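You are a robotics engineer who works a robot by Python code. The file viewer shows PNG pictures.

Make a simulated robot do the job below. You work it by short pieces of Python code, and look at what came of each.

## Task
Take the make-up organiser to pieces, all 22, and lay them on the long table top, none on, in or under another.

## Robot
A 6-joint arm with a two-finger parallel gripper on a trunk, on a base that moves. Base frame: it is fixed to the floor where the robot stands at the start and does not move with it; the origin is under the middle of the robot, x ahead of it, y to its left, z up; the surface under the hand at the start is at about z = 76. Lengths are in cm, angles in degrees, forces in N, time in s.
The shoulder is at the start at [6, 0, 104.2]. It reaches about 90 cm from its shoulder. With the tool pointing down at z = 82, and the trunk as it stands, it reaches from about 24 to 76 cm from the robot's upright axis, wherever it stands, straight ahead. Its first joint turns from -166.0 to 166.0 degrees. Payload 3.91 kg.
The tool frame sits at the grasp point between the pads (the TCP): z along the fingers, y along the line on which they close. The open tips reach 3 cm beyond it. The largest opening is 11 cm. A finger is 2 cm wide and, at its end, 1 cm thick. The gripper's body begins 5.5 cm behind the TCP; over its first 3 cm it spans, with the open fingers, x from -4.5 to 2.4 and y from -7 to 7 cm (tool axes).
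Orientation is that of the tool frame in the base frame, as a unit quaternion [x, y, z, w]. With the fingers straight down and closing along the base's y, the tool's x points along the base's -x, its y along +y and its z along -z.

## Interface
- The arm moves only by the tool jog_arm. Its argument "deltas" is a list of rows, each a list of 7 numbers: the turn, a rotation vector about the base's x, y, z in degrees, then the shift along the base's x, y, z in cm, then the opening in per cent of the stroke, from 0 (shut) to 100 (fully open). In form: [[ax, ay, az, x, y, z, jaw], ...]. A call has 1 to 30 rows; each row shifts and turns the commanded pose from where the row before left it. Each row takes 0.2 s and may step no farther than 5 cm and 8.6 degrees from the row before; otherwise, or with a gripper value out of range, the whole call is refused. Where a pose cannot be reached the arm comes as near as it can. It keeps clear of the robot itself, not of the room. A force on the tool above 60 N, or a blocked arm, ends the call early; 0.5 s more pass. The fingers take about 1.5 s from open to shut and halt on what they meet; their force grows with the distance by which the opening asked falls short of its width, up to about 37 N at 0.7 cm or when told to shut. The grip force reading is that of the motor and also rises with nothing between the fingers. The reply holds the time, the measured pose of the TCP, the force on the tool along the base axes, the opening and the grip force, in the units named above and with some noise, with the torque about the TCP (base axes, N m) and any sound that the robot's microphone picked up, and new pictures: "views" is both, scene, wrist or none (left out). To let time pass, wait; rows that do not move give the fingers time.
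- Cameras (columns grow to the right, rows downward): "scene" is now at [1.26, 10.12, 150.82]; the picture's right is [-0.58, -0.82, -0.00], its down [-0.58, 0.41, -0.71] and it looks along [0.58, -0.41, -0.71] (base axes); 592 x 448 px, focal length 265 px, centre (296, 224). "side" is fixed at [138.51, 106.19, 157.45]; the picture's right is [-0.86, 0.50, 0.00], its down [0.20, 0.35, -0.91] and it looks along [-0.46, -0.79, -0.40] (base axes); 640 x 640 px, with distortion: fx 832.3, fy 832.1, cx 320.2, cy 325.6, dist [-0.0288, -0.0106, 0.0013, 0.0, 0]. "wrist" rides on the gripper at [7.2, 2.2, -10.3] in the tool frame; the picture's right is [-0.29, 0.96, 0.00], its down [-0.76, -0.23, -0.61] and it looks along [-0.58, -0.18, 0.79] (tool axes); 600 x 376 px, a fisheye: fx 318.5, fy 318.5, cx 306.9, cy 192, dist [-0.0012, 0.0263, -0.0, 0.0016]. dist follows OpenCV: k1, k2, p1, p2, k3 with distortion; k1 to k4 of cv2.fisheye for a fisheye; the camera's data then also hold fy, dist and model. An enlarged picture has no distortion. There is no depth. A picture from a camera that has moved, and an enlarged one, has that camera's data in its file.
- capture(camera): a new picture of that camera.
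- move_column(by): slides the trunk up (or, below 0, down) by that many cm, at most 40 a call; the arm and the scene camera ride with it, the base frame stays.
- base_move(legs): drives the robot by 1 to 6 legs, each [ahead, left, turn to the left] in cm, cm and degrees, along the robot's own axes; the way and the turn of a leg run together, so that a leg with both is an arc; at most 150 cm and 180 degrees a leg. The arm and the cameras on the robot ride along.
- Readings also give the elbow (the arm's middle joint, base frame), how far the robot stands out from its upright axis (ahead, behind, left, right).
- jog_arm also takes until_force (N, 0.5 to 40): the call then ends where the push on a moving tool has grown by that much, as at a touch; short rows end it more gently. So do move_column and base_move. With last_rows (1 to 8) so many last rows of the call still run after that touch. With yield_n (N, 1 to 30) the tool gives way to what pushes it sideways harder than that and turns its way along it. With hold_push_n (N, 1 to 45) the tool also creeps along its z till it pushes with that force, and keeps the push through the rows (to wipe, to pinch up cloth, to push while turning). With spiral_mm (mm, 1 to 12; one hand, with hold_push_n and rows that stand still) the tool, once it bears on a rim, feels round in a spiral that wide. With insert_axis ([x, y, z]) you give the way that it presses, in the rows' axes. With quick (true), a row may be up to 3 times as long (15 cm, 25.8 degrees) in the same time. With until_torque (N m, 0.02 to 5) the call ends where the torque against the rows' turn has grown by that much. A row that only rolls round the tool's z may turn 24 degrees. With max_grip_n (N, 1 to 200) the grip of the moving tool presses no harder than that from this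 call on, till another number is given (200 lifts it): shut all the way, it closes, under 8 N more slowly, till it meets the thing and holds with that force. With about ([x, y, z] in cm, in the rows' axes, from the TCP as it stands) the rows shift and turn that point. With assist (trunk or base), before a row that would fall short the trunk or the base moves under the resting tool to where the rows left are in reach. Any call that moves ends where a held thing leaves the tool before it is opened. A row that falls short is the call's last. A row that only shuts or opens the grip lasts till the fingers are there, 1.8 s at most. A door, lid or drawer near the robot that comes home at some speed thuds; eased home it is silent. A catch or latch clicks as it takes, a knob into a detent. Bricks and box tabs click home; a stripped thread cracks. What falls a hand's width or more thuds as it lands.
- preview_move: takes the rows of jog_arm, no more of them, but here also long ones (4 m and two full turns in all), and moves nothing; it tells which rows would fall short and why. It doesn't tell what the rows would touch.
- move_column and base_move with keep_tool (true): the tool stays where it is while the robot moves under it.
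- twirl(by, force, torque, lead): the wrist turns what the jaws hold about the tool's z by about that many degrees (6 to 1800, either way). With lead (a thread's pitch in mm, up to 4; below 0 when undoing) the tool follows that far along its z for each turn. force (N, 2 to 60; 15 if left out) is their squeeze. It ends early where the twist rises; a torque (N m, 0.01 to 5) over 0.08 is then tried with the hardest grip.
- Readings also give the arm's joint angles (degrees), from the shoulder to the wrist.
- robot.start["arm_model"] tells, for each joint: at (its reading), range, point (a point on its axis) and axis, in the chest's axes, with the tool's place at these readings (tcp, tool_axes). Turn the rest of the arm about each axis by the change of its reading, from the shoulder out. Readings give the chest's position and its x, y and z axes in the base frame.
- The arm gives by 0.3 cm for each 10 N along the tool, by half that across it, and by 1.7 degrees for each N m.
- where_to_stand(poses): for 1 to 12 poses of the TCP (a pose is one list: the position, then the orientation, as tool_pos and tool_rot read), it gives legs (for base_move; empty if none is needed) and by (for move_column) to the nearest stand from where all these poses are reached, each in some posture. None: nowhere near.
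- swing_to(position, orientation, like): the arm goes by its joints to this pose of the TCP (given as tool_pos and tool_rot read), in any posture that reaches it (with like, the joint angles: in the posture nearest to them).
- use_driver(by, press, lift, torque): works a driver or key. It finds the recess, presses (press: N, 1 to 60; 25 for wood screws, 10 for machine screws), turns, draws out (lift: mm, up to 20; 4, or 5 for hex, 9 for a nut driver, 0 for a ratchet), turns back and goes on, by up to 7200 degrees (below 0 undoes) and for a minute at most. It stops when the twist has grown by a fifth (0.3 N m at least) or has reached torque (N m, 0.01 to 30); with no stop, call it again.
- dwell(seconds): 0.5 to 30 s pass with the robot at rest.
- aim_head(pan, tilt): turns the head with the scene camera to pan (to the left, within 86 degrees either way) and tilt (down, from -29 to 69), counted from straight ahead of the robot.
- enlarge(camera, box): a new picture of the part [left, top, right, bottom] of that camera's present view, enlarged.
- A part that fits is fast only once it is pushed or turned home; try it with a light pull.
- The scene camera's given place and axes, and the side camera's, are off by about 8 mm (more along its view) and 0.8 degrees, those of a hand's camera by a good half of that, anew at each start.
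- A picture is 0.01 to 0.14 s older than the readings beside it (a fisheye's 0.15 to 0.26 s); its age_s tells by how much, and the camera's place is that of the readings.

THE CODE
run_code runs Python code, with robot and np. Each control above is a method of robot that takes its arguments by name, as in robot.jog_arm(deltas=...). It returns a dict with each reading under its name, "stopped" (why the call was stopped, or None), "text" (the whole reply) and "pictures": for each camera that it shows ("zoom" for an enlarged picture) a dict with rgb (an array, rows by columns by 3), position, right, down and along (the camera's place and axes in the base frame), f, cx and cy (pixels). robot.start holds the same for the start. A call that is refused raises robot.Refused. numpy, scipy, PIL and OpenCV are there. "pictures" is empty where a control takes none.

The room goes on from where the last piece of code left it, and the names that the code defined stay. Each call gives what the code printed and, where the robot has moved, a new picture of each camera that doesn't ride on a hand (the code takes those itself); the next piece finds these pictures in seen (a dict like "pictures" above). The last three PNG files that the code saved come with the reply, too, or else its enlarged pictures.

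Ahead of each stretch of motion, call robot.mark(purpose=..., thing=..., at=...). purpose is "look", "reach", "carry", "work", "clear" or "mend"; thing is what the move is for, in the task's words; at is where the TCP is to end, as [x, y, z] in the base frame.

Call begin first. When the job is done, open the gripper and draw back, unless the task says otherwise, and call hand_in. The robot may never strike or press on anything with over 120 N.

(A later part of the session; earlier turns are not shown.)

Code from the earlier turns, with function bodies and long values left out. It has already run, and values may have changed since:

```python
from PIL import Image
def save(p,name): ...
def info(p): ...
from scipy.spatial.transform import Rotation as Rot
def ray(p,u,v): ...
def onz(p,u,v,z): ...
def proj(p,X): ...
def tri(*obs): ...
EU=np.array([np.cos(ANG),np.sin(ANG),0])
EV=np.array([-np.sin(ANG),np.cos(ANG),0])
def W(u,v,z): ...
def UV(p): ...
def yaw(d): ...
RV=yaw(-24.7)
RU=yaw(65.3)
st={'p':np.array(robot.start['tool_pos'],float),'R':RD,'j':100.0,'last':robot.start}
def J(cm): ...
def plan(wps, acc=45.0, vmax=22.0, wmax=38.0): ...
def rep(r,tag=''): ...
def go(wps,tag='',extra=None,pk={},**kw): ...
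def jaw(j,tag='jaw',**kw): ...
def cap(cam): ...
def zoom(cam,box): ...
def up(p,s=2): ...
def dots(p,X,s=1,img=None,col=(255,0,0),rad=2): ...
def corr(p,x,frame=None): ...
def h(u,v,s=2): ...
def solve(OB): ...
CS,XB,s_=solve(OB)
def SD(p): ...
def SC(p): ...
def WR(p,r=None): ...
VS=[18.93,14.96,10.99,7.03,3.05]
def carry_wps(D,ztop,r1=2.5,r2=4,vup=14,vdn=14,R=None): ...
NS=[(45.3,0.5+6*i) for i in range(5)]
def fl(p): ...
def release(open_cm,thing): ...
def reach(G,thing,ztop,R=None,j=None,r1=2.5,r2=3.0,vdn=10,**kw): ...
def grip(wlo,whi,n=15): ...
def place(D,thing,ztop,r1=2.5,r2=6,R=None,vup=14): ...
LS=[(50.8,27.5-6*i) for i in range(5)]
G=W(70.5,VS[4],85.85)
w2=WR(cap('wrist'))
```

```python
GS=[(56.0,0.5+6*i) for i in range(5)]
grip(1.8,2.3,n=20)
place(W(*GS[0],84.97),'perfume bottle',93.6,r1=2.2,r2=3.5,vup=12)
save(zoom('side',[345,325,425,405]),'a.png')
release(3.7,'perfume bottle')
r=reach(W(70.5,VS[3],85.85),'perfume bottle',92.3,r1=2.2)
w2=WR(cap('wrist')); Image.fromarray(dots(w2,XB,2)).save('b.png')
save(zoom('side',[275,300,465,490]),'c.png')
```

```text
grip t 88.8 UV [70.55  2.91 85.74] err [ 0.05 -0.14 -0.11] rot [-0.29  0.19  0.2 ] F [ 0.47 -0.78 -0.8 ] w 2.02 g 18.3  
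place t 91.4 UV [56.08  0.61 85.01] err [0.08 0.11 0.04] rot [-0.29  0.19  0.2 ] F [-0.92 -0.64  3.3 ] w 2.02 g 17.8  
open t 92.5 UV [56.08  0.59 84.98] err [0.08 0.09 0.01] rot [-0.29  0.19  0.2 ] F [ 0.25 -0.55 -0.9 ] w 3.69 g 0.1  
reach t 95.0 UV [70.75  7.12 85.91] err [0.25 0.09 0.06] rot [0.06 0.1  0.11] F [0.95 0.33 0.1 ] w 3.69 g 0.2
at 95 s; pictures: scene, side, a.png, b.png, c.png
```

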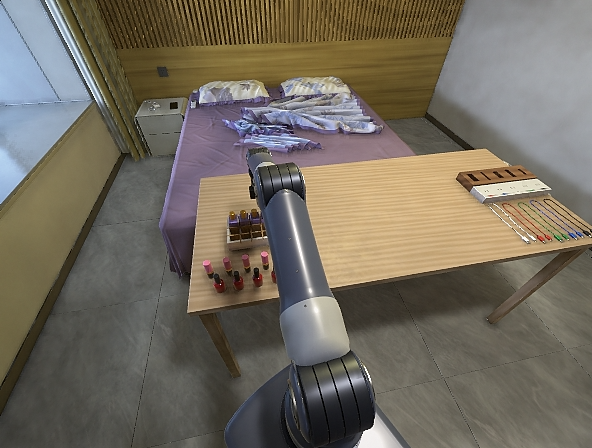

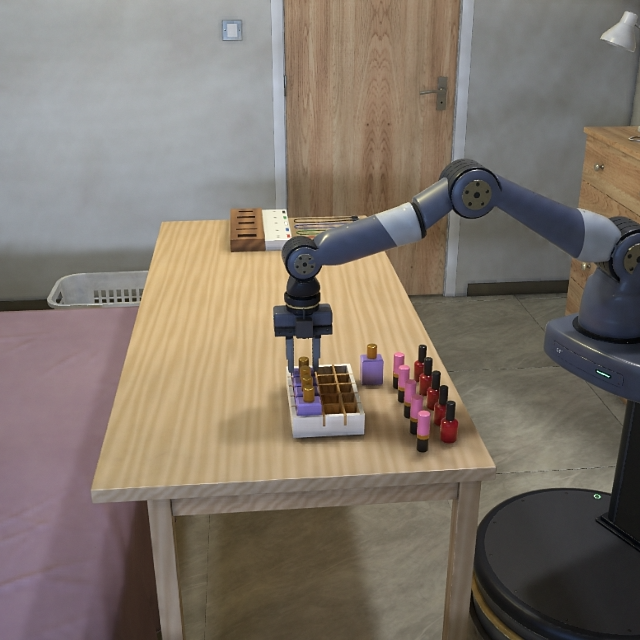

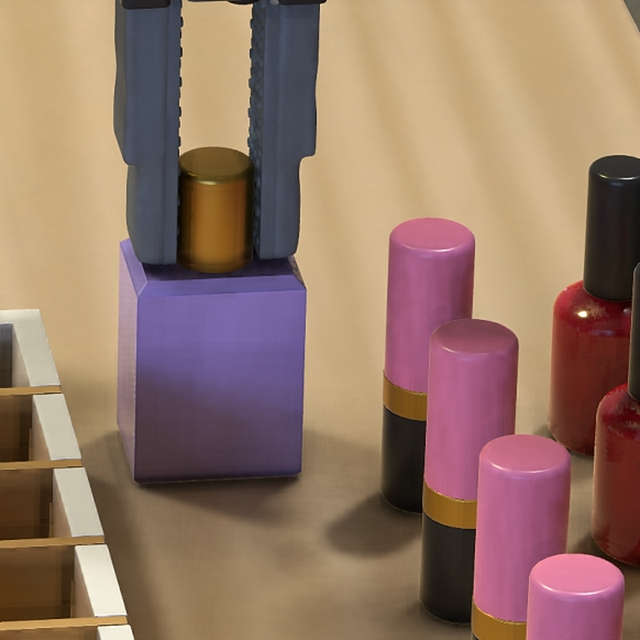

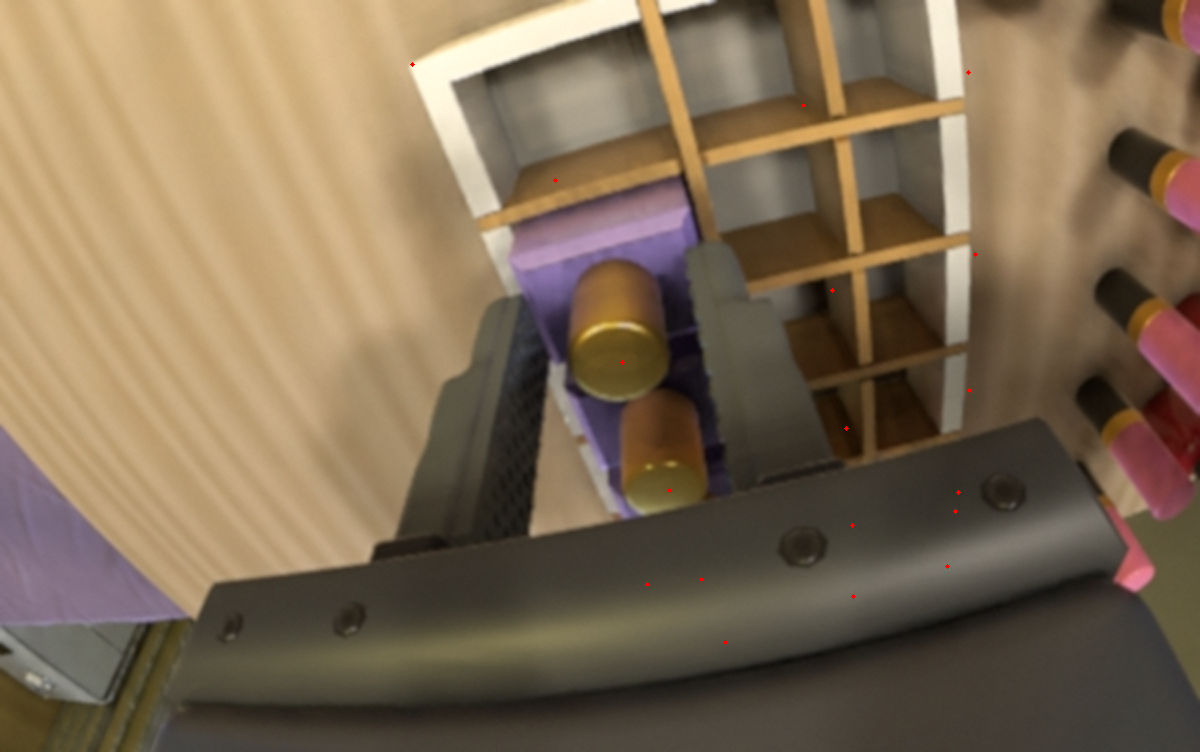

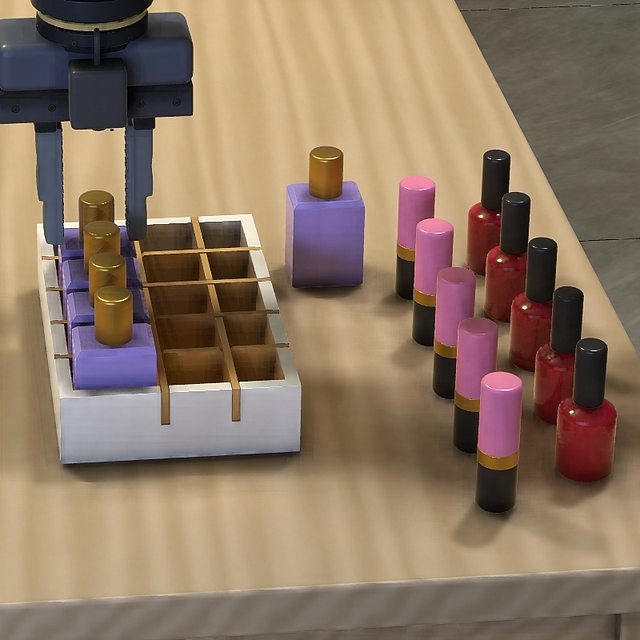

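```python
for k in (1,2,3,4):
    grip(1.8,2.3,n=20)
    place(W(*GS[k],84.98),'perfume bottle',95.0 if k in(2,3) else 93.6,r1=2.2,r2=3.5,vup=12)
    if k<4:
        release(3.7,'perfume bottle')
        r=reach(W(70.45,VS[3-k],85.85),'perfume bottle',92.3,r1=2.2); assert not r['stopped']
        if k==3: w4=WR(cap('wrist'))
w5=WR(cap('wrist'))
Image.fromarray(up(w4)).save('a.png'); Image.fromarray(up(w5)).save('b.png')
s3=SD(zoom('side',[283,355,373,445])); save(s3,'c.png')
```

```text
grip t 96.2 UV [70.72  7.12 85.92] err [0.22 0.09 0.07] rot [0.03 0.25 0.11] F [-0.48 -0.88  1.  ] w 2.01 g 18.0  
place t 98.9 UV [56.02  6.46 84.9 ] err [ 0.02 -0.04 -0.08] rot [-0.03  0.16  0.11] F [-0.15 -0.4  -1.3 ] w 2.01 g 17.4  
open t 99.5 UV [56.07  6.45 84.87] err [ 0.07 -0.05 -0.11] rot [-0.07  0.32  0.11] F [ 0.66 -0.47 -0.7 ] w 3.73 g 0.0  
reach t 101.9 UV [70.53 11.11 85.84] err [ 0.08  0.12 -0.01] rot [-0.1   0.06  0.11] F [ 0.96  0.55 -0.6 ] w 3.73 g 0.0  
grip t 103.2 UV [70.55 11.13 85.8 ] err [ 0.1   0.14 -0.05] rot [-0.32  0.34  0.11] F [ 0.54 -1.4   0.  ] w 2.01 g 18.5  
place t 106.1 UV [55.97 12.75 84.86] err [-0.03  0.25 -0.12] rot [-0.32  0.34  0.11] F [-0.13 -1.16  2.6 ] w 2.0 g 17.6  
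open t 106.6 UV [55.96 12.68 84.83] err [-0.04  0.18 -0.15] rot [-0.17  0.38  0.11] F [-0.74  0.65  2.5 ] w 3.71 g 0.0  
reach t 109.2 UV [70.36 15.26 85.79] err [-0.09  0.3  -0.06] rot [0.06 0.1  0.05] F [0.69 0.43 0.1 ] w 3.71 g 0.1  
grip t 110.7 UV [70.41 15.22 85.84] err [-0.04  0.26 -0.01] rot [0.06 0.1  0.05] F [1.22 0.23 0.8 ] w 1.99 g 17.1  
place t 113.9 UV [56.1  18.54 85.01] err [0.1  0.04 0.03] rot [-0.13  0.22  0.05] F [-0.15  0.81 -0.2 ] w 1.99 g 17.0  
open t 114.5 UV [56.05 18.53 85.03] err [0.05 0.03 0.05] rot [-0.13  0.22  0.05] F [-0.45 -0.21 -0.5 ] w 3.73 g 0.1  
reach t 116.9 UV [70.14 19.06 85.75] err [-0.31  0.13 -0.1 ] rot [-0.07  0.32  0.05] F [ 0.   0.  -0.4] w 3.73 g 0.1  
grip t 118.2 UV [70.39 19.09 85.9 ] err [-0.06  0.16  0.05] rot [-0.03 -0.25  0.05] F [ 1.65 -0.23  1.4 ] w 2.05 g 17.9  
place t 120.8 UV [55.82 24.66 84.98] err [-0.18  0.16  0.  ] rot [-0.23  0.28  0.05] F [0.51 0.57 3.3 ] w 2.04 g 18.2
at 121 s; pictures: scene, side, a.png, b.png, c.png
```

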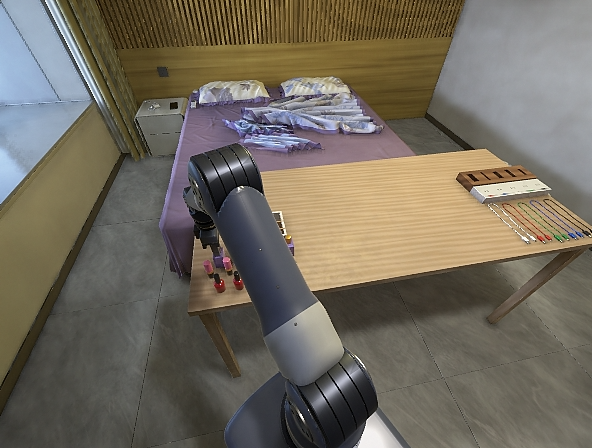

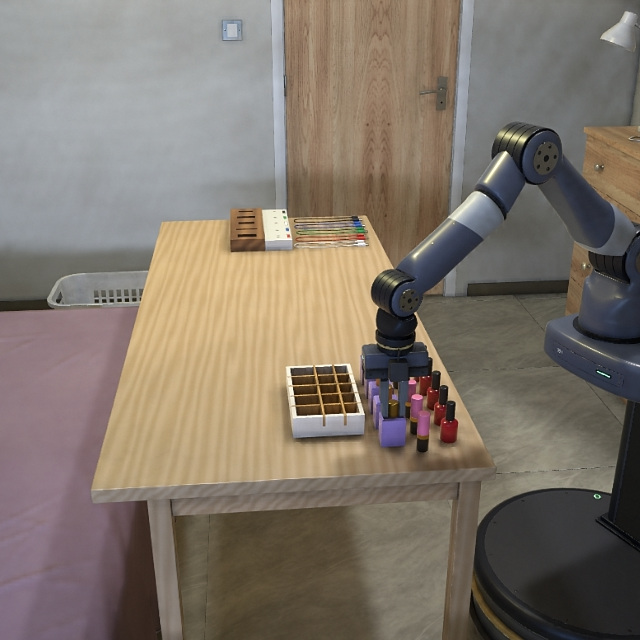

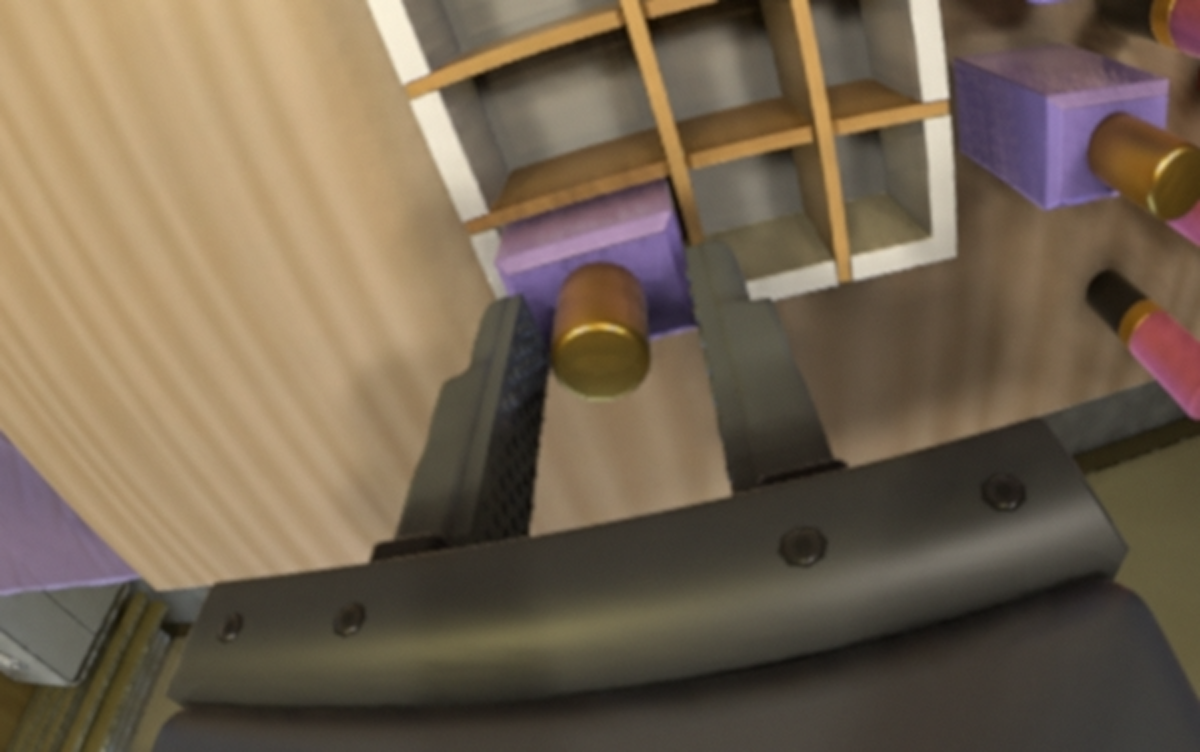

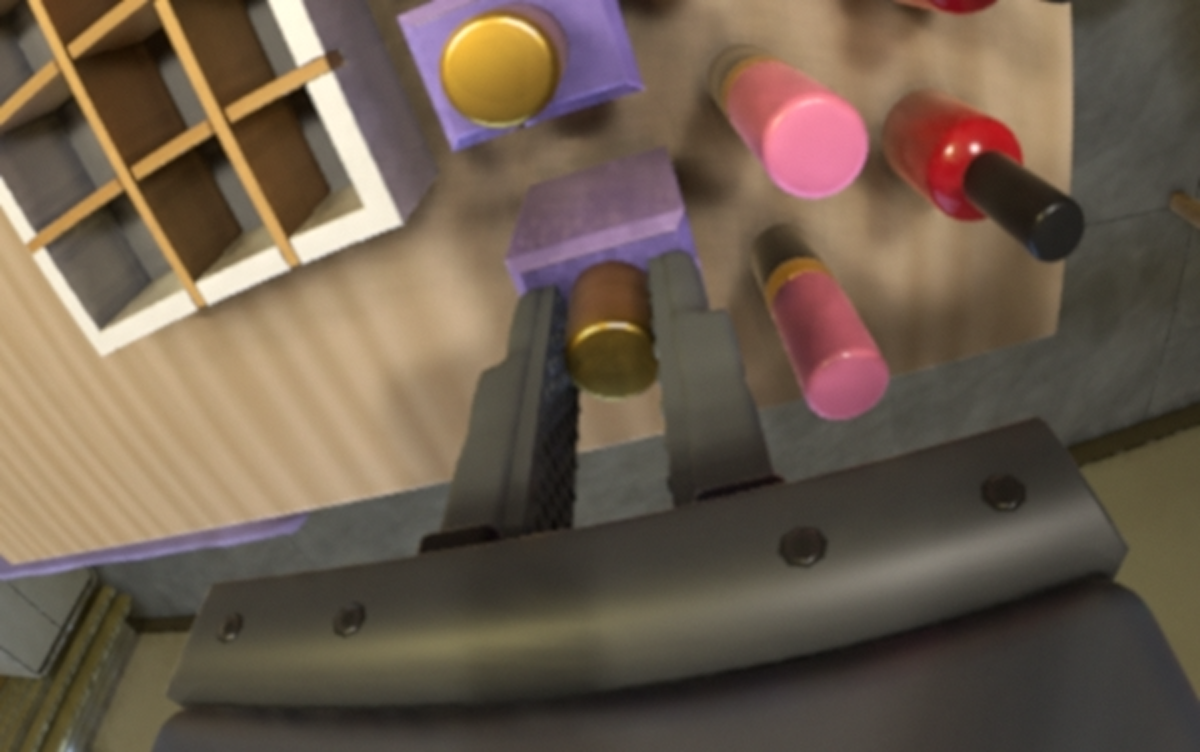

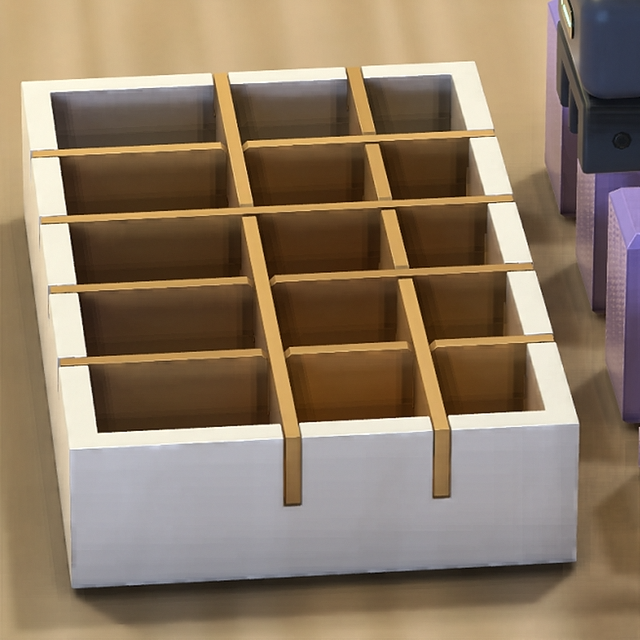

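```python
for nm,pts in {'S1':[(32,154),(494,133)],'S2':[(40,219),(512,199)],'S3':[(49,289),(533,267)],'S4':[(59,362),(553,338)],'LB':[(220,73),(292,437)],'LA':[(354,67),(442,429)],'corners':[(22,81),(474,62),(579,424),(70,449)]}.items():
    print(nm,[UV(onz(s3,*p,80.32)) for p in pts])
def onV(p,u,v,V):
    o,d=ray(p,u,v); return o+d*(V-o@EV)/(d@EV)
print('ear',[UV(onV(s3,*p,21.55)) for p in[(284,437),(300,437),(285,505),(301,505),(72,588)]])
for nm,p in {'S4 a':(468,228),'S4 b':(948,107),'S3 a':(408,92),'LA end':(844,281)}.items(): print(nm,UV(onz(w4,*h(*p),80.32)))
```

```text
S1 [array([73.64,  5.06, 80.32]), array([60.47,  4.99, 80.32])]
S2 [array([73.65,  8.97, 80.32]), array([60.49,  9.01, 80.32])]
S3 [array([73.65, 13.  , 80.32]), array([60.45, 12.99, 80.32])]
S4 [array([73.63, 17.02, 80.32]), array([60.45, 16.95, 80.32])]
LB [array([67.9 ,  0.48, 80.32]), array([67.89, 21.49, 80.32])]
LA [array([63.99,  0.45, 80.32]), array([63.98, 21.45, 80.32])]
corners [array([73.66,  0.46, 80.32]), array([60.46,  0.45, 80.32]), array([60.41, 21.52, 80.32]), array([73.64, 21.57, 80.32])]
ear [array([68.1 , 21.55, 80.37]), array([67.69, 21.55, 80.34]), array([68.07, 21.55, 78.33]), array([67.66, 21.55, 78.31]), array([73.64, 21.55, 76.15])]
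S4 a [73.59 17.1  80.32]
S4 b [60.58 17.14 80.32]
S3 a [73.6  13.17 80.32]
LA end [64.13 21.6  80.32]
at 121 s; pictures: none, as the robot has not moved
```

```python
release(3.5,'perfume bottle')
r=reach(W(65.95,8.92,81.8),'short divider',92.0,R=RV,j=J(2.0),r1=2.2,r2=5,vdn=10)
w2=WR(cap('wrist')); Image.fromarray(dots(w2,[W(65.95,9,80.32)],2)).save('a.png')
save(zoom('side',[283,345,373,435]),'b.png')
```

```text
open t 121.8 UV [55.83 24.63 84.99] err [-0.17  0.13  0.01] rot [-0.17  0.38  0.11] F [-0.68 -0.2   0.3 ] w 3.53 g 0.0  
reach t 126.2 UV [65.81  8.89 81.8 ] err [-0.14 -0.03  0.  ] rot [-0.16  0.2   0.1 ] F [-0.19 -0.31  0.1 ] w 2.07 g 0.1
at 126 s; pictures: scene, side, a.png, b.png
```

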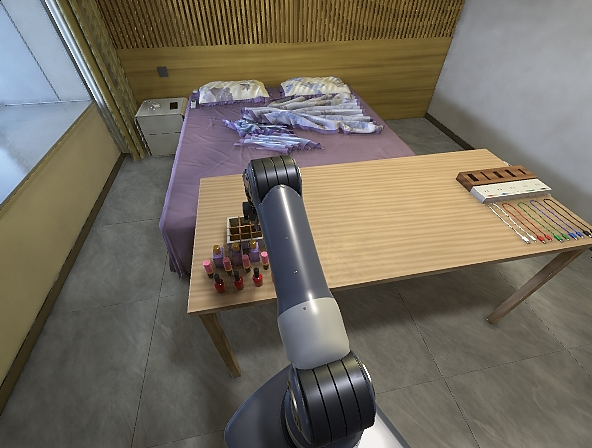

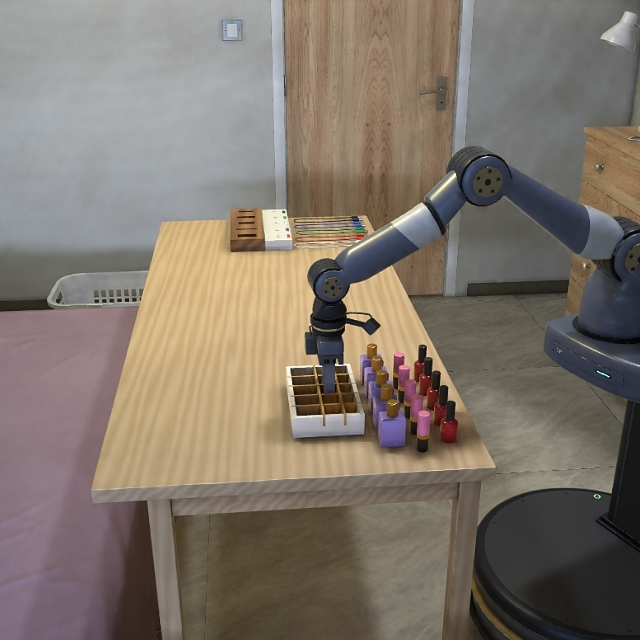

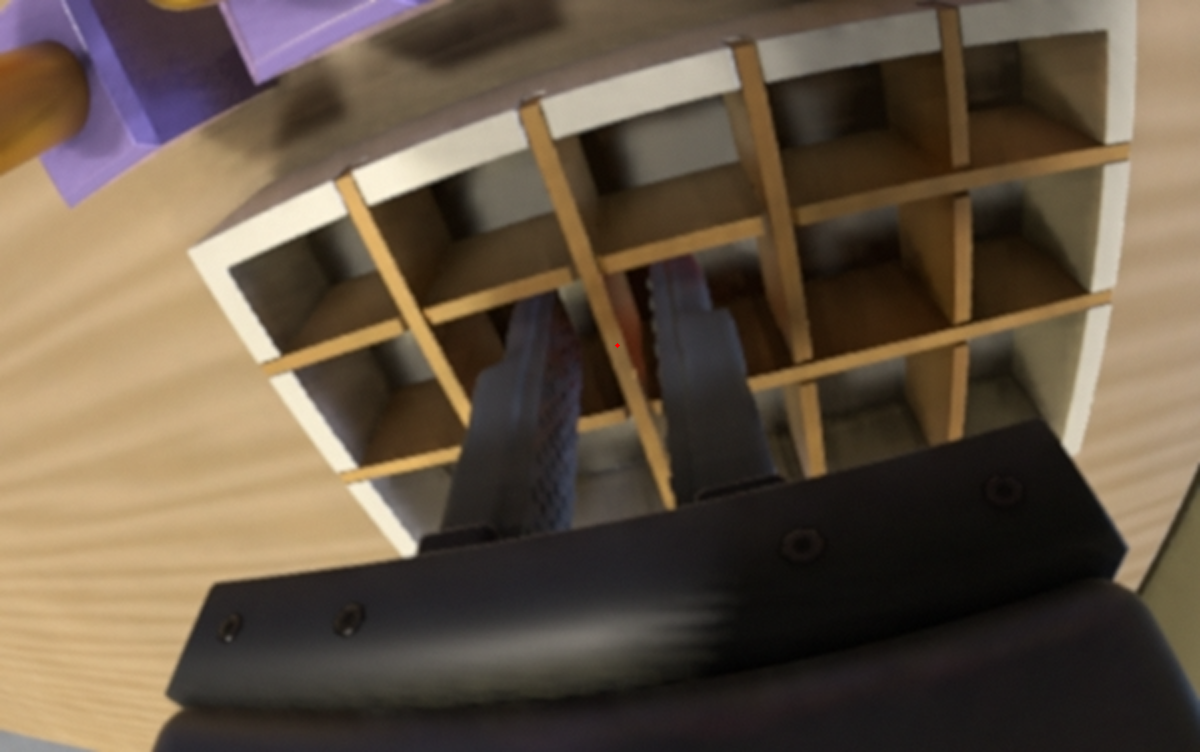

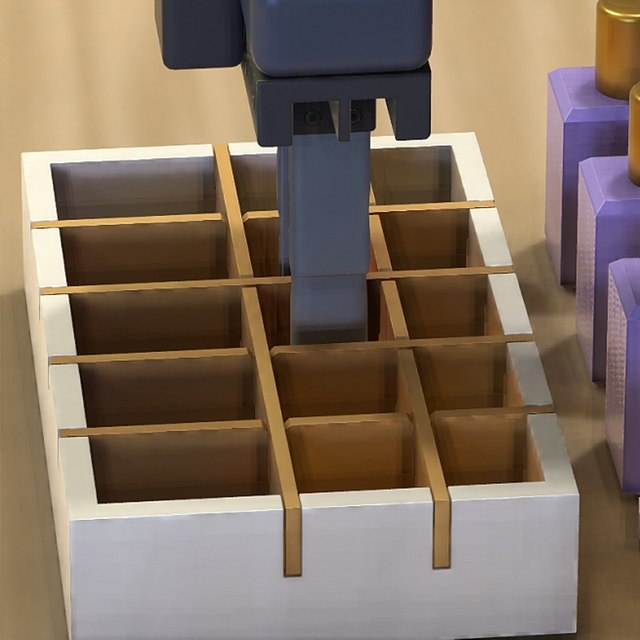

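```python
grip(0.1,0.6,n=25)
robot.mark(purpose='carry',thing='short divider',at=fl(st['p']+[0,0,4.5]))
r=go([dict(p=st['p']+[0,0,4.5],v=2.5)],'pull',until_force=8)
w2=WR(cap('wrist')); Image.fromarray(up(w2)).save('a.png')
s4=SD(zoom('side',[283,345,373,435])); save(s4,'b.png')
```

```text
grip t 127.7 UV [65.79  8.94 81.85] err [-0.16  0.02  0.05] rot [-0.14  0.09  0.1 ] F [ 0.92 -0.57  2.4 ] w 0.31 g 23.3  
pull t 130.2 UV [65.97  9.01 86.38] err [0.02 0.09 0.08] rot [-0.11 -0.02  0.1 ] F [ 0.48  0.88 -0.1 ] w 0.31 g 23.0
at 130 s; pictures: scene, side, a.png, b.png
```

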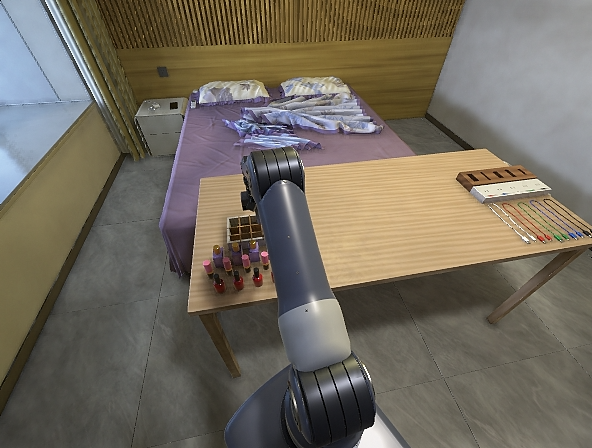

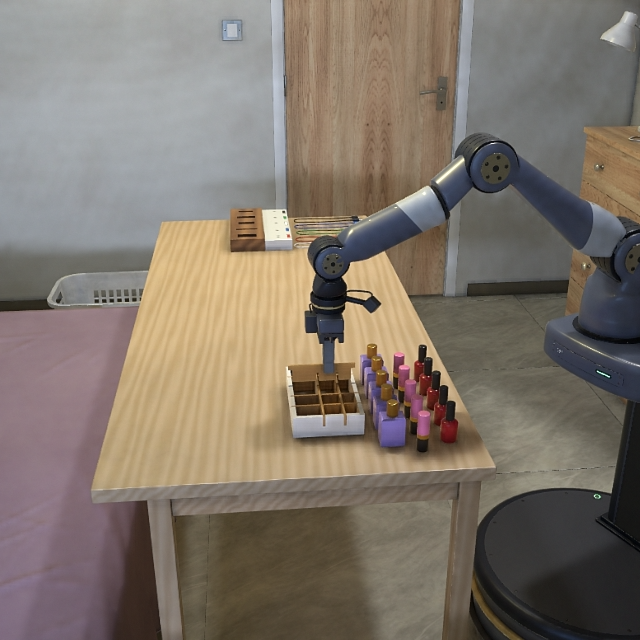

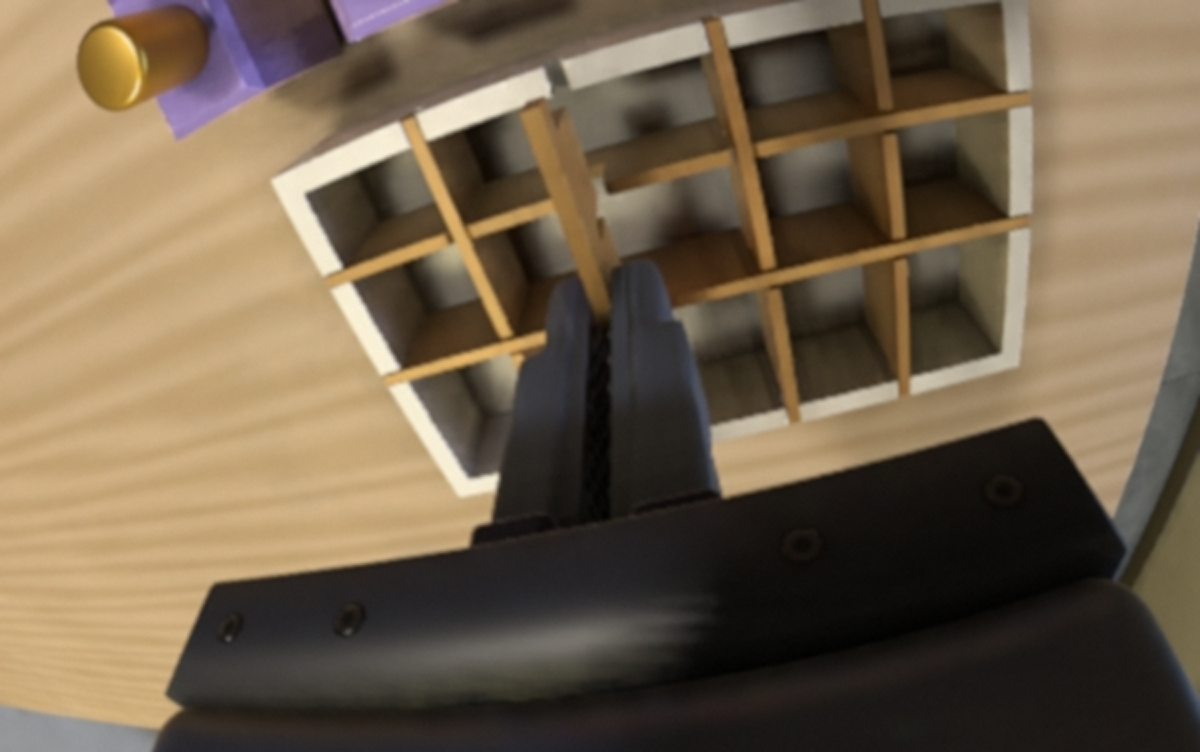

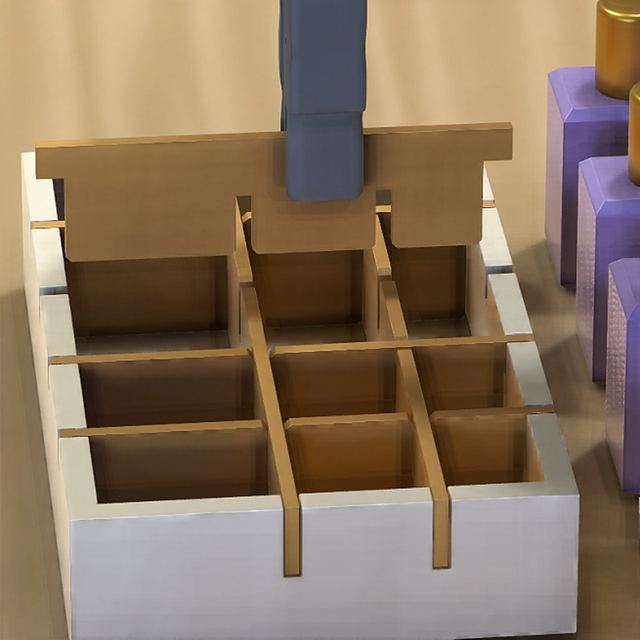

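```python
print([UV(onV(s4,*p,9.2)) for p in[(36,149),(512,129),(75,262),(470,245)]], UV(onV(s4,325,200,10.15)))
TH=36.
RVt=Rot.from_rotvec(np.radians(TH)*EU)*RV
RUt=Rot.from_rotvec(-np.radians(TH)*EV)*RU
def tcp_for(u,v,R,p=1.8,gap=0.):
    return W(u,v,76.13+0.2*np.sin(np.radians(TH))+gap)-(3+p)*R.apply([0,0,1])
def prev(poses):
    p=st['p'];R=st['R'];rows=[]
    for P,Q in poses:
        rows.append([*fl(np.degrees((Q*R.inv()).as_rotvec())),*fl(P-p),5]);p=P;R=Q
    return robot.preview_move(deltas=rows)
for v in(-5.5,-11.5,-17.5,-23.5):
    print(v,prev([(W(56,v-3,88),RVt),(tcp_for(56,v,RVt),RVt),(tcp_for(56,v-3,RVt,gap=1),RVt)])['text'])
for u in(77,71):
    print(u,prev([(W(67.9,11,88),RU),(W(u-3,-15,87),RUt),(tcp_for(u,-15,RUt),RUt),(tcp_for(u-3,-15,RUt,gap=1),RUt)]))
```

```text
[array([73.71,  9.2 , 84.8 ]), array([60.6,  9.2, 84.8]), array([72.69,  9.2 , 81.27]), array([61.71,  9.2 , 81.26])] [65.86 10.15 83.35]
-5.5 every row is in reach
-11.5 every row is in reach
-17.5 every row is in reach
-23.5 every row is in reach
77 {'stopped': None, 'text': 'every row is in reach', 'every row is in reach': '', 'pictures': {}}
71 {'stopped': None, 'text': 'every row is in reach', 'every row is in reach': '', 'pictures': {}}
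at 130 s; pictures: scene, side
```

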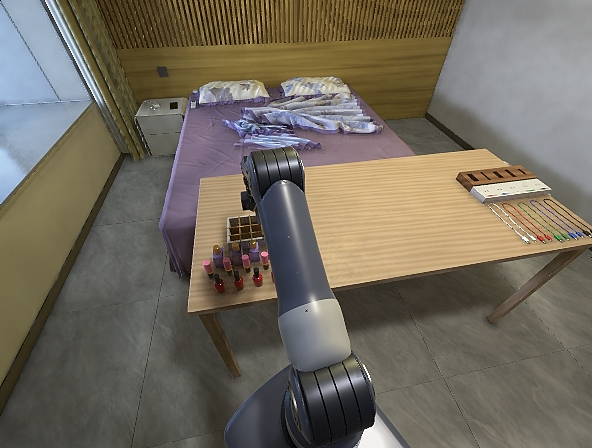

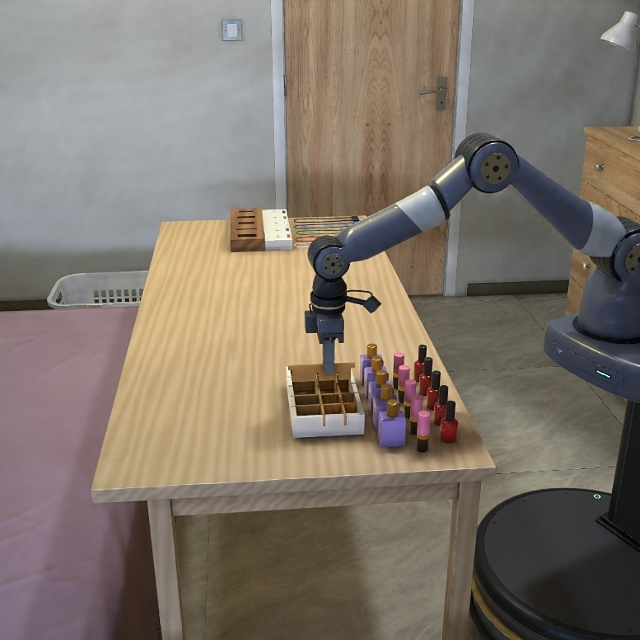

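```python
def box(u0,u1,v0,v1,z1): return np.array([u0,v0,70]),np.array([u1,v1,z1])
OBST={'tray':box(60.4,73.7,0.45,21.6,80.35),'perf':box(53.6,58.4,-1.2,26.4,81.6),'pcap':box(54.9,57.2,-0.7,25.8,84.5),'lip':box(49.6,52.1,2.3,28.8,83.6),'nail':box(43.6,46.9,-1.1,26.3,83.8),'table':box(39,108,-120,34.5,76.1)}
def grid(xs,ys,zs): return np.array([[x,y,z] for x in xs for y in ys for z in zs],float)
HAND=np.vstack([grid(np.linspace(-4.5,2.4,4),np.linspace(-7,7,9),[-5.5,-8.5]),grid([-5.5,3.5],np.linspace(-7.5,7.5,5),[-8.5,-12]),grid([5.5,10],[0,4.5],[-9.3,-13])])
def clear(wps,held=None,skip=0,**pk):
    rows,*_=plan(wps,**pk); p=st['p'].copy();R=st['R'];out={}
    for i,r_ in enumerate(rows):
        for s in range(4):
            p=p+np.array(r_[3:6])/4;R=Rot.from_rotvec(np.radians(r_[:3])/4)*R
            if i<skip: continue
            hw=max(r_[6]*0.055,0.2)
            sets={'hand':HAND,'fing':np.vstack([grid([-1,1],[-hw-1,-hw,hw,hw+1],[3,1.5]),grid([-1,1],[-hw-1.7,hw+1.7],[0,-3])])}
            if held is not None: sets['held']=held
            for nm,P in sets.items():
                Q=UV(p+R.apply(P))
                for on,(lo,hi) in OBST.items():
                    d=np.linalg.norm(np.maximum(np.maximum(lo-Q,Q-hi),0),axis=1).min()
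                    if d<out.get((nm,on),(3,))[0]: out[(nm,on)]=(round(float(d),1),i)
    print(len(rows),'rows',out)
SHORT=grid(np.linspace(-7.75,5.5,12),[-.2,.2],[1.5,5.1])
def part(R0_,R1_,f): return Rot.from_rotvec((R1_*R0_.inv()).as_rotvec()*f)*R0_
D=tcp_for(56,-6,RVt,p=2.08,gap=0.6)
wps=[dict(p=W(65.95,8.92,88.5),r=2,v=12),dict(p=W(64.5,-8,87.5),R=part(RV,RVt,.6),r=7),dict(p=D+[0,0,3],R=RVt,r=3),dict(p=D,v=8)]
clear(wps,SHORT)
robot.mark(purpose='carry',thing='short divider',at=fl(D-[0,0,.6]))
r=go(wps,'carry')
assert not r['stopped']
r=go([dict(p=D-[0,0,1.2],v=1.0)],'touch',until_force=2.0)
if r['stopped']: st['p']=np.r_[D[:2],r['tool_pos'][2]]
print(UV(D),r['joint angles'])
w2=WR(cap('wrist')); Image.fromarray(up(w2)).save('a.png')
save(zoom('side',[320,290,430,400]),'b.png'); save(zoom('scene',[270,200,370,280]),'c.png')
```

```text
9 rows {('held', 'tray'): (1.1, 0), ('held', 'perf'): (1.5, 4), ('held', 'pcap'): (2.1, 4), ('held', 'table'): (0.6, 8), ('fing', 'table'): (1.7, 8)}
carry t 133.0 UV [55.83 -8.78 80.88] err [-0.17  0.2  -0.08] rot [-0.18  0.4  -0.18] F [ 0.15 -0.81 -0.7 ] w 0.31 g 23.2  
touch t 134.7 UV [55.84 -8.92 80.23] err [-0.16  0.06  0.47] rot [-0.16  0.29 -0.21] F [-0.92 -0.64 -0.6 ] w 0.31 g 22.8 STOP: stopped in row 6: the force on the tool changed by as much as was asked; the commanded pose now lies on the row's line, as far along as the tool got 
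[56.   -8.99 80.96] [49.5, 66.8, 0.0, 64.3, 34.4, 69.7, -42.8]
at 135 s; pictures: scene, side, a.png, b.png, c.png
```

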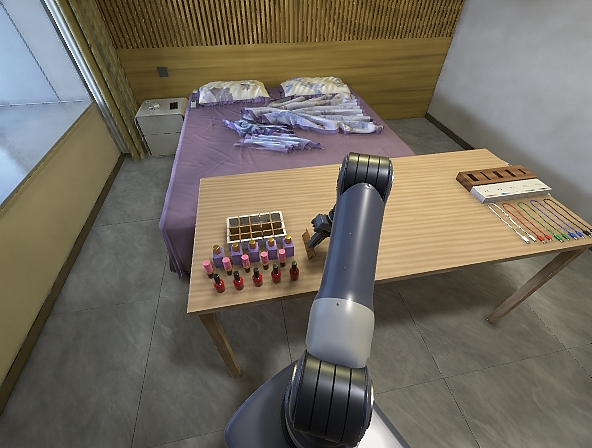

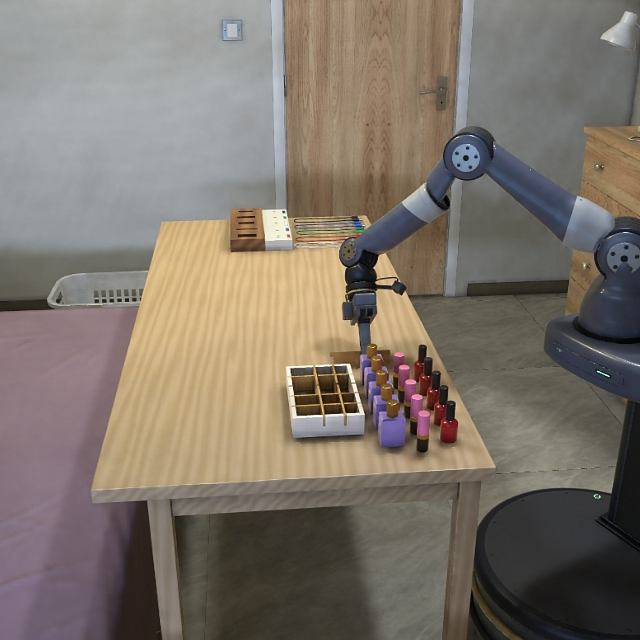

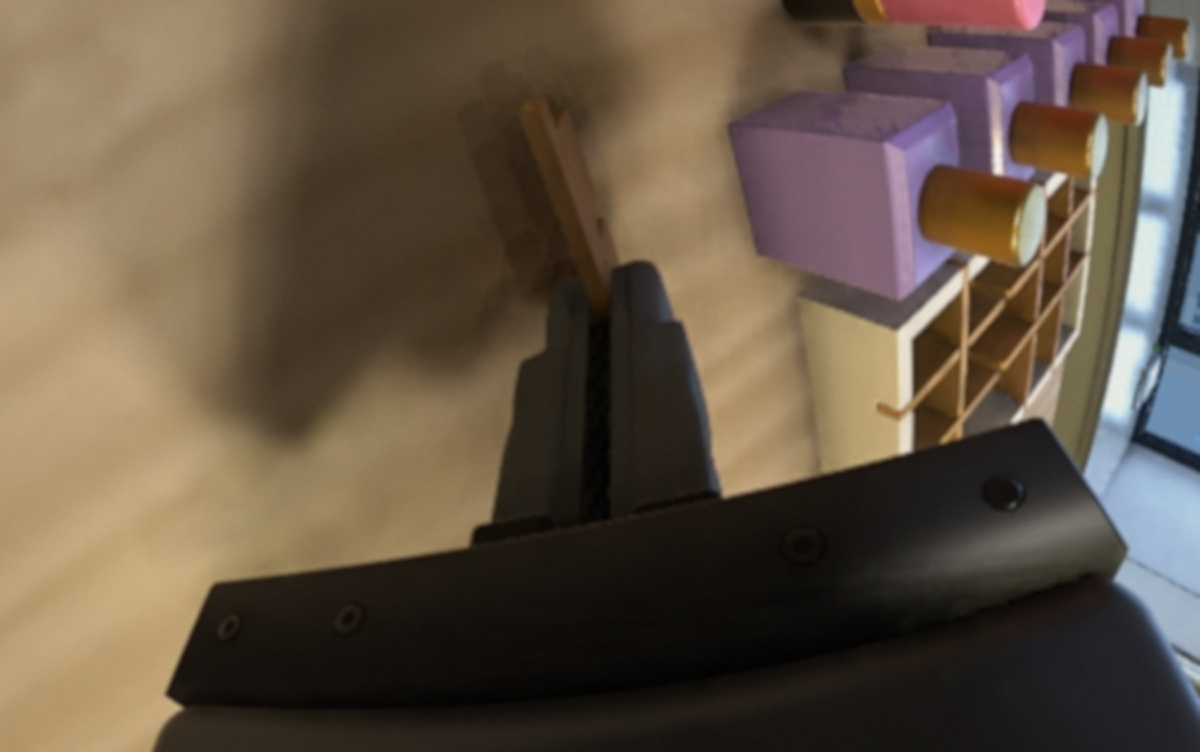

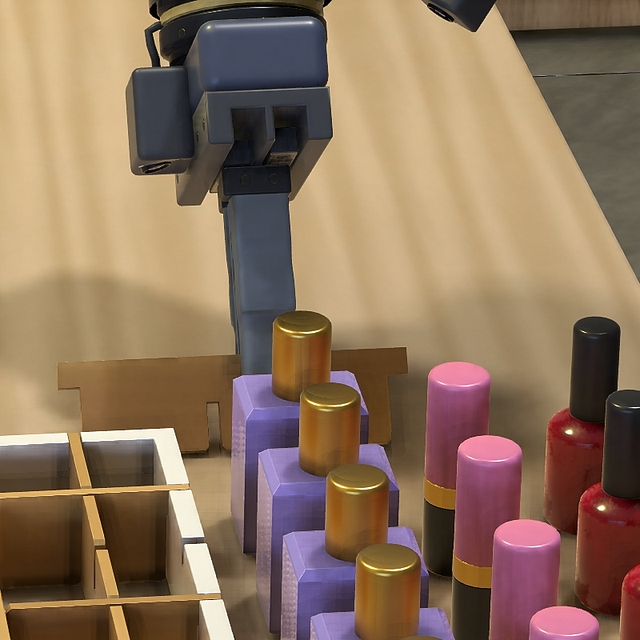

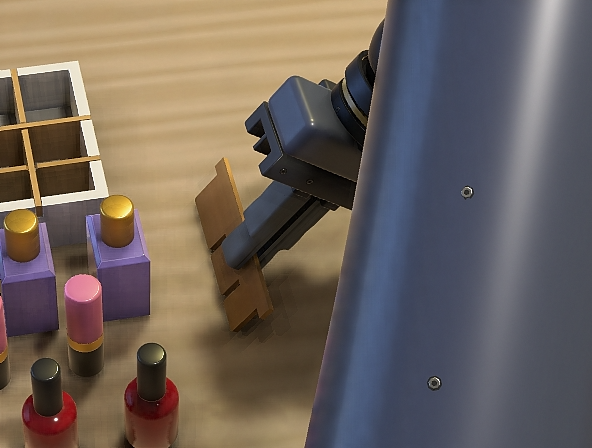

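```python
release(1.6,'short divider')
p0=st['p'].copy()
robot.mark(purpose='clear',thing='short divider',at=fl(p0-3.2*EV+[0,0,1.0]))
r=go([dict(p=p0-2.4*EV,v=3.5,r=0.5),dict(p=p0-3.2*EV+[0,0,1.0],v=5)],'draw back'); print(r['text'][-200:])
w2=WR(cap('wrist')); Image.fromarray(up(w2)).save('a.png')
save(zoom('side',[320,290,430,400]),'b.png'); save(zoom('scene',[270,200,370,280]),'c.png')
```

```text
open t 135.3 UV [55.87 -8.94 80.21] err [-0.13  0.04 -0.02] rot [-0.19 -0.08 -0.22] F [-0.08  0.41 -0.6 ] w 1.6 g 0.1  
draw back t 136.9 UV [ 56.04 -12.17  81.17] err [ 0.04  0.02 -0.06] rot [-0.29 -0.11 -0.22] F [-0.49  0.11 -0.4 ] w 1.6 g 0.0  
[-0.22, 0.21, 0.1]
stands out: [48.9, 29.6, 29.6, 51.3]
chest position: [0.07, -0.0, 104.26]
chest axes: [[1.0, 0.0, -0.0007], [0.0, 1.0, 0.0007], [0.0007, -0.0007, 1.0]]
head pan, tilt: [-35.2, 45.0]
at 137 s; pictures: scene, side, a.png, b.png, c.png
```

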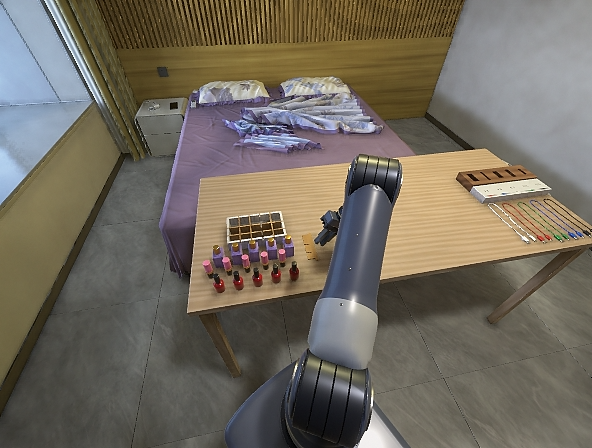

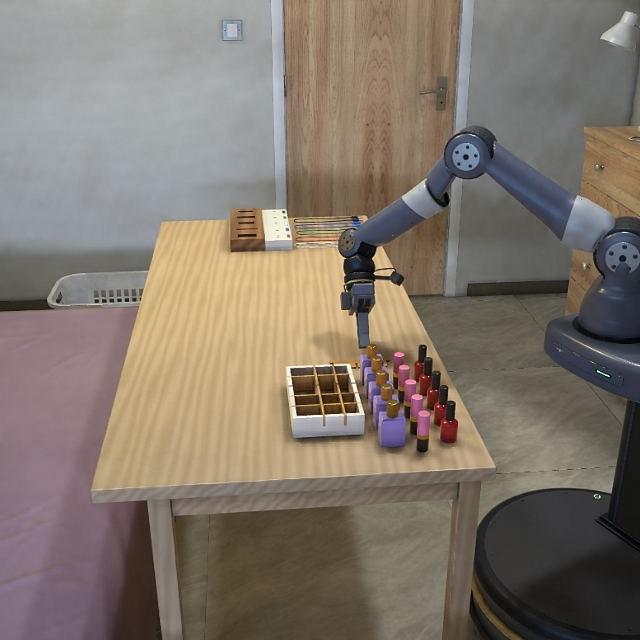

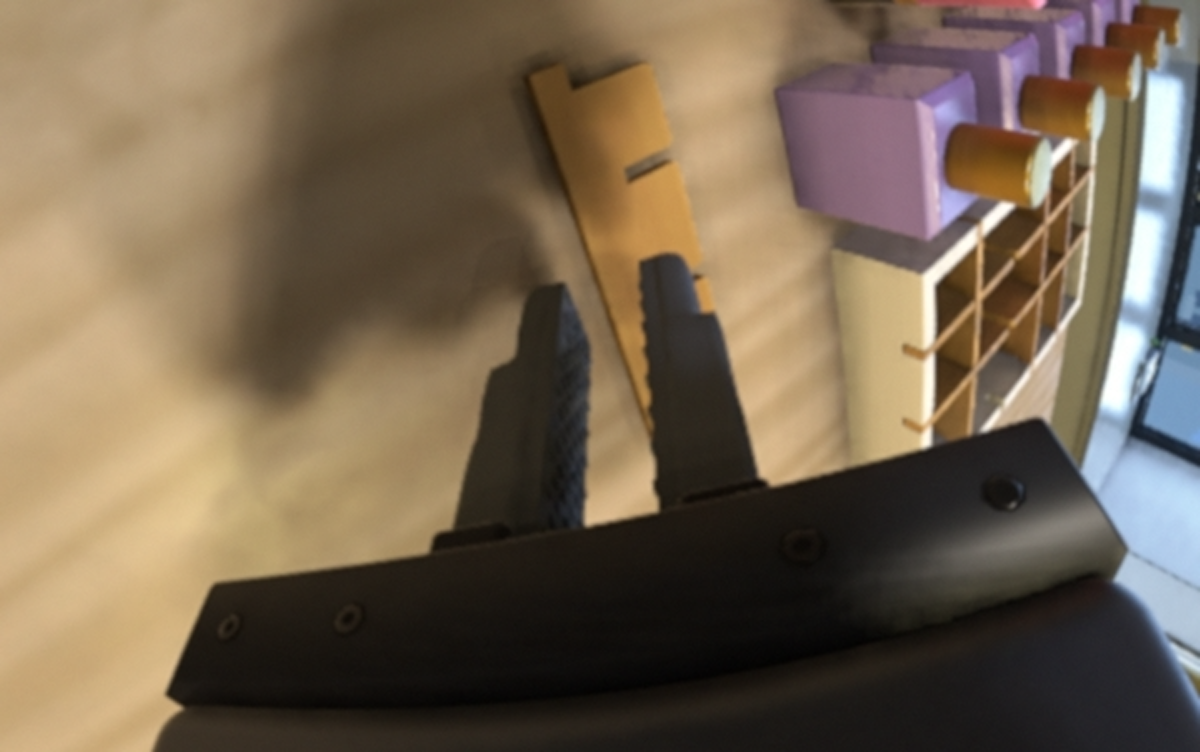

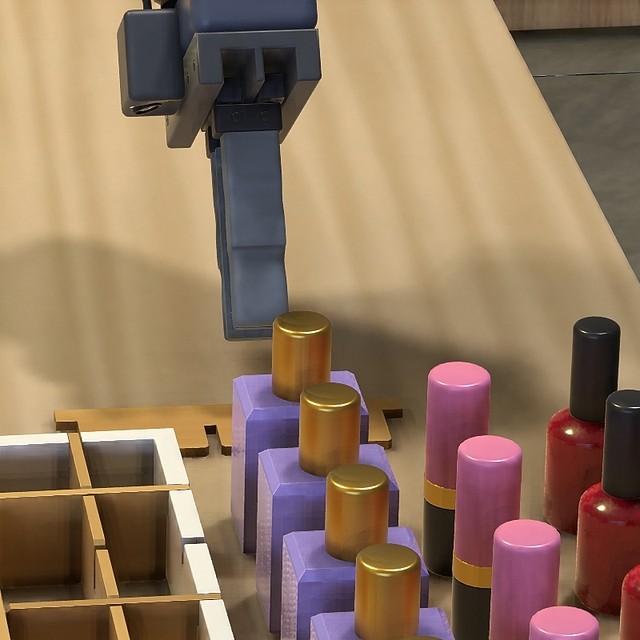

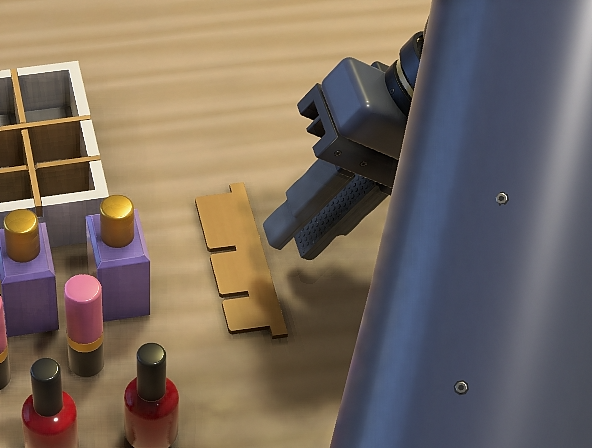

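```python
G=W(67.9,10.9,81.8)
p0=st['p']
wps=[dict(p=W(59,-10,89.5),R=part(RVt,RU,.25),r=6,j=J(2.0)),dict(p=G+[0,0,8],R=RU,r=4.5),dict(p=G,v=10)]
clear(wps)
robot.mark(purpose='reach',thing='long divider',at=fl(G))
r=go(wps,'reach')
w2=WR(cap('wrist')); Image.fromarray(dots(w2,[W(67.9,11,80.32)],2)).save('a.png')
save(zoom('side',[283,345,373,435]),'b.png')
```

```text
18 rows {('fing', 'table'): (1.8, 0), ('fing', 'tray'): (0.0, 16)}
reach t 140.8 UV [67.81 11.13 81.91] err [-0.09  0.23  0.11] rot [-0.03  0.16 -0.21] F [-0.09 -0.04 -0.5 ] w 2.01 g 0.1
at 141 s; pictures: scene, side, a.png, b.png
```

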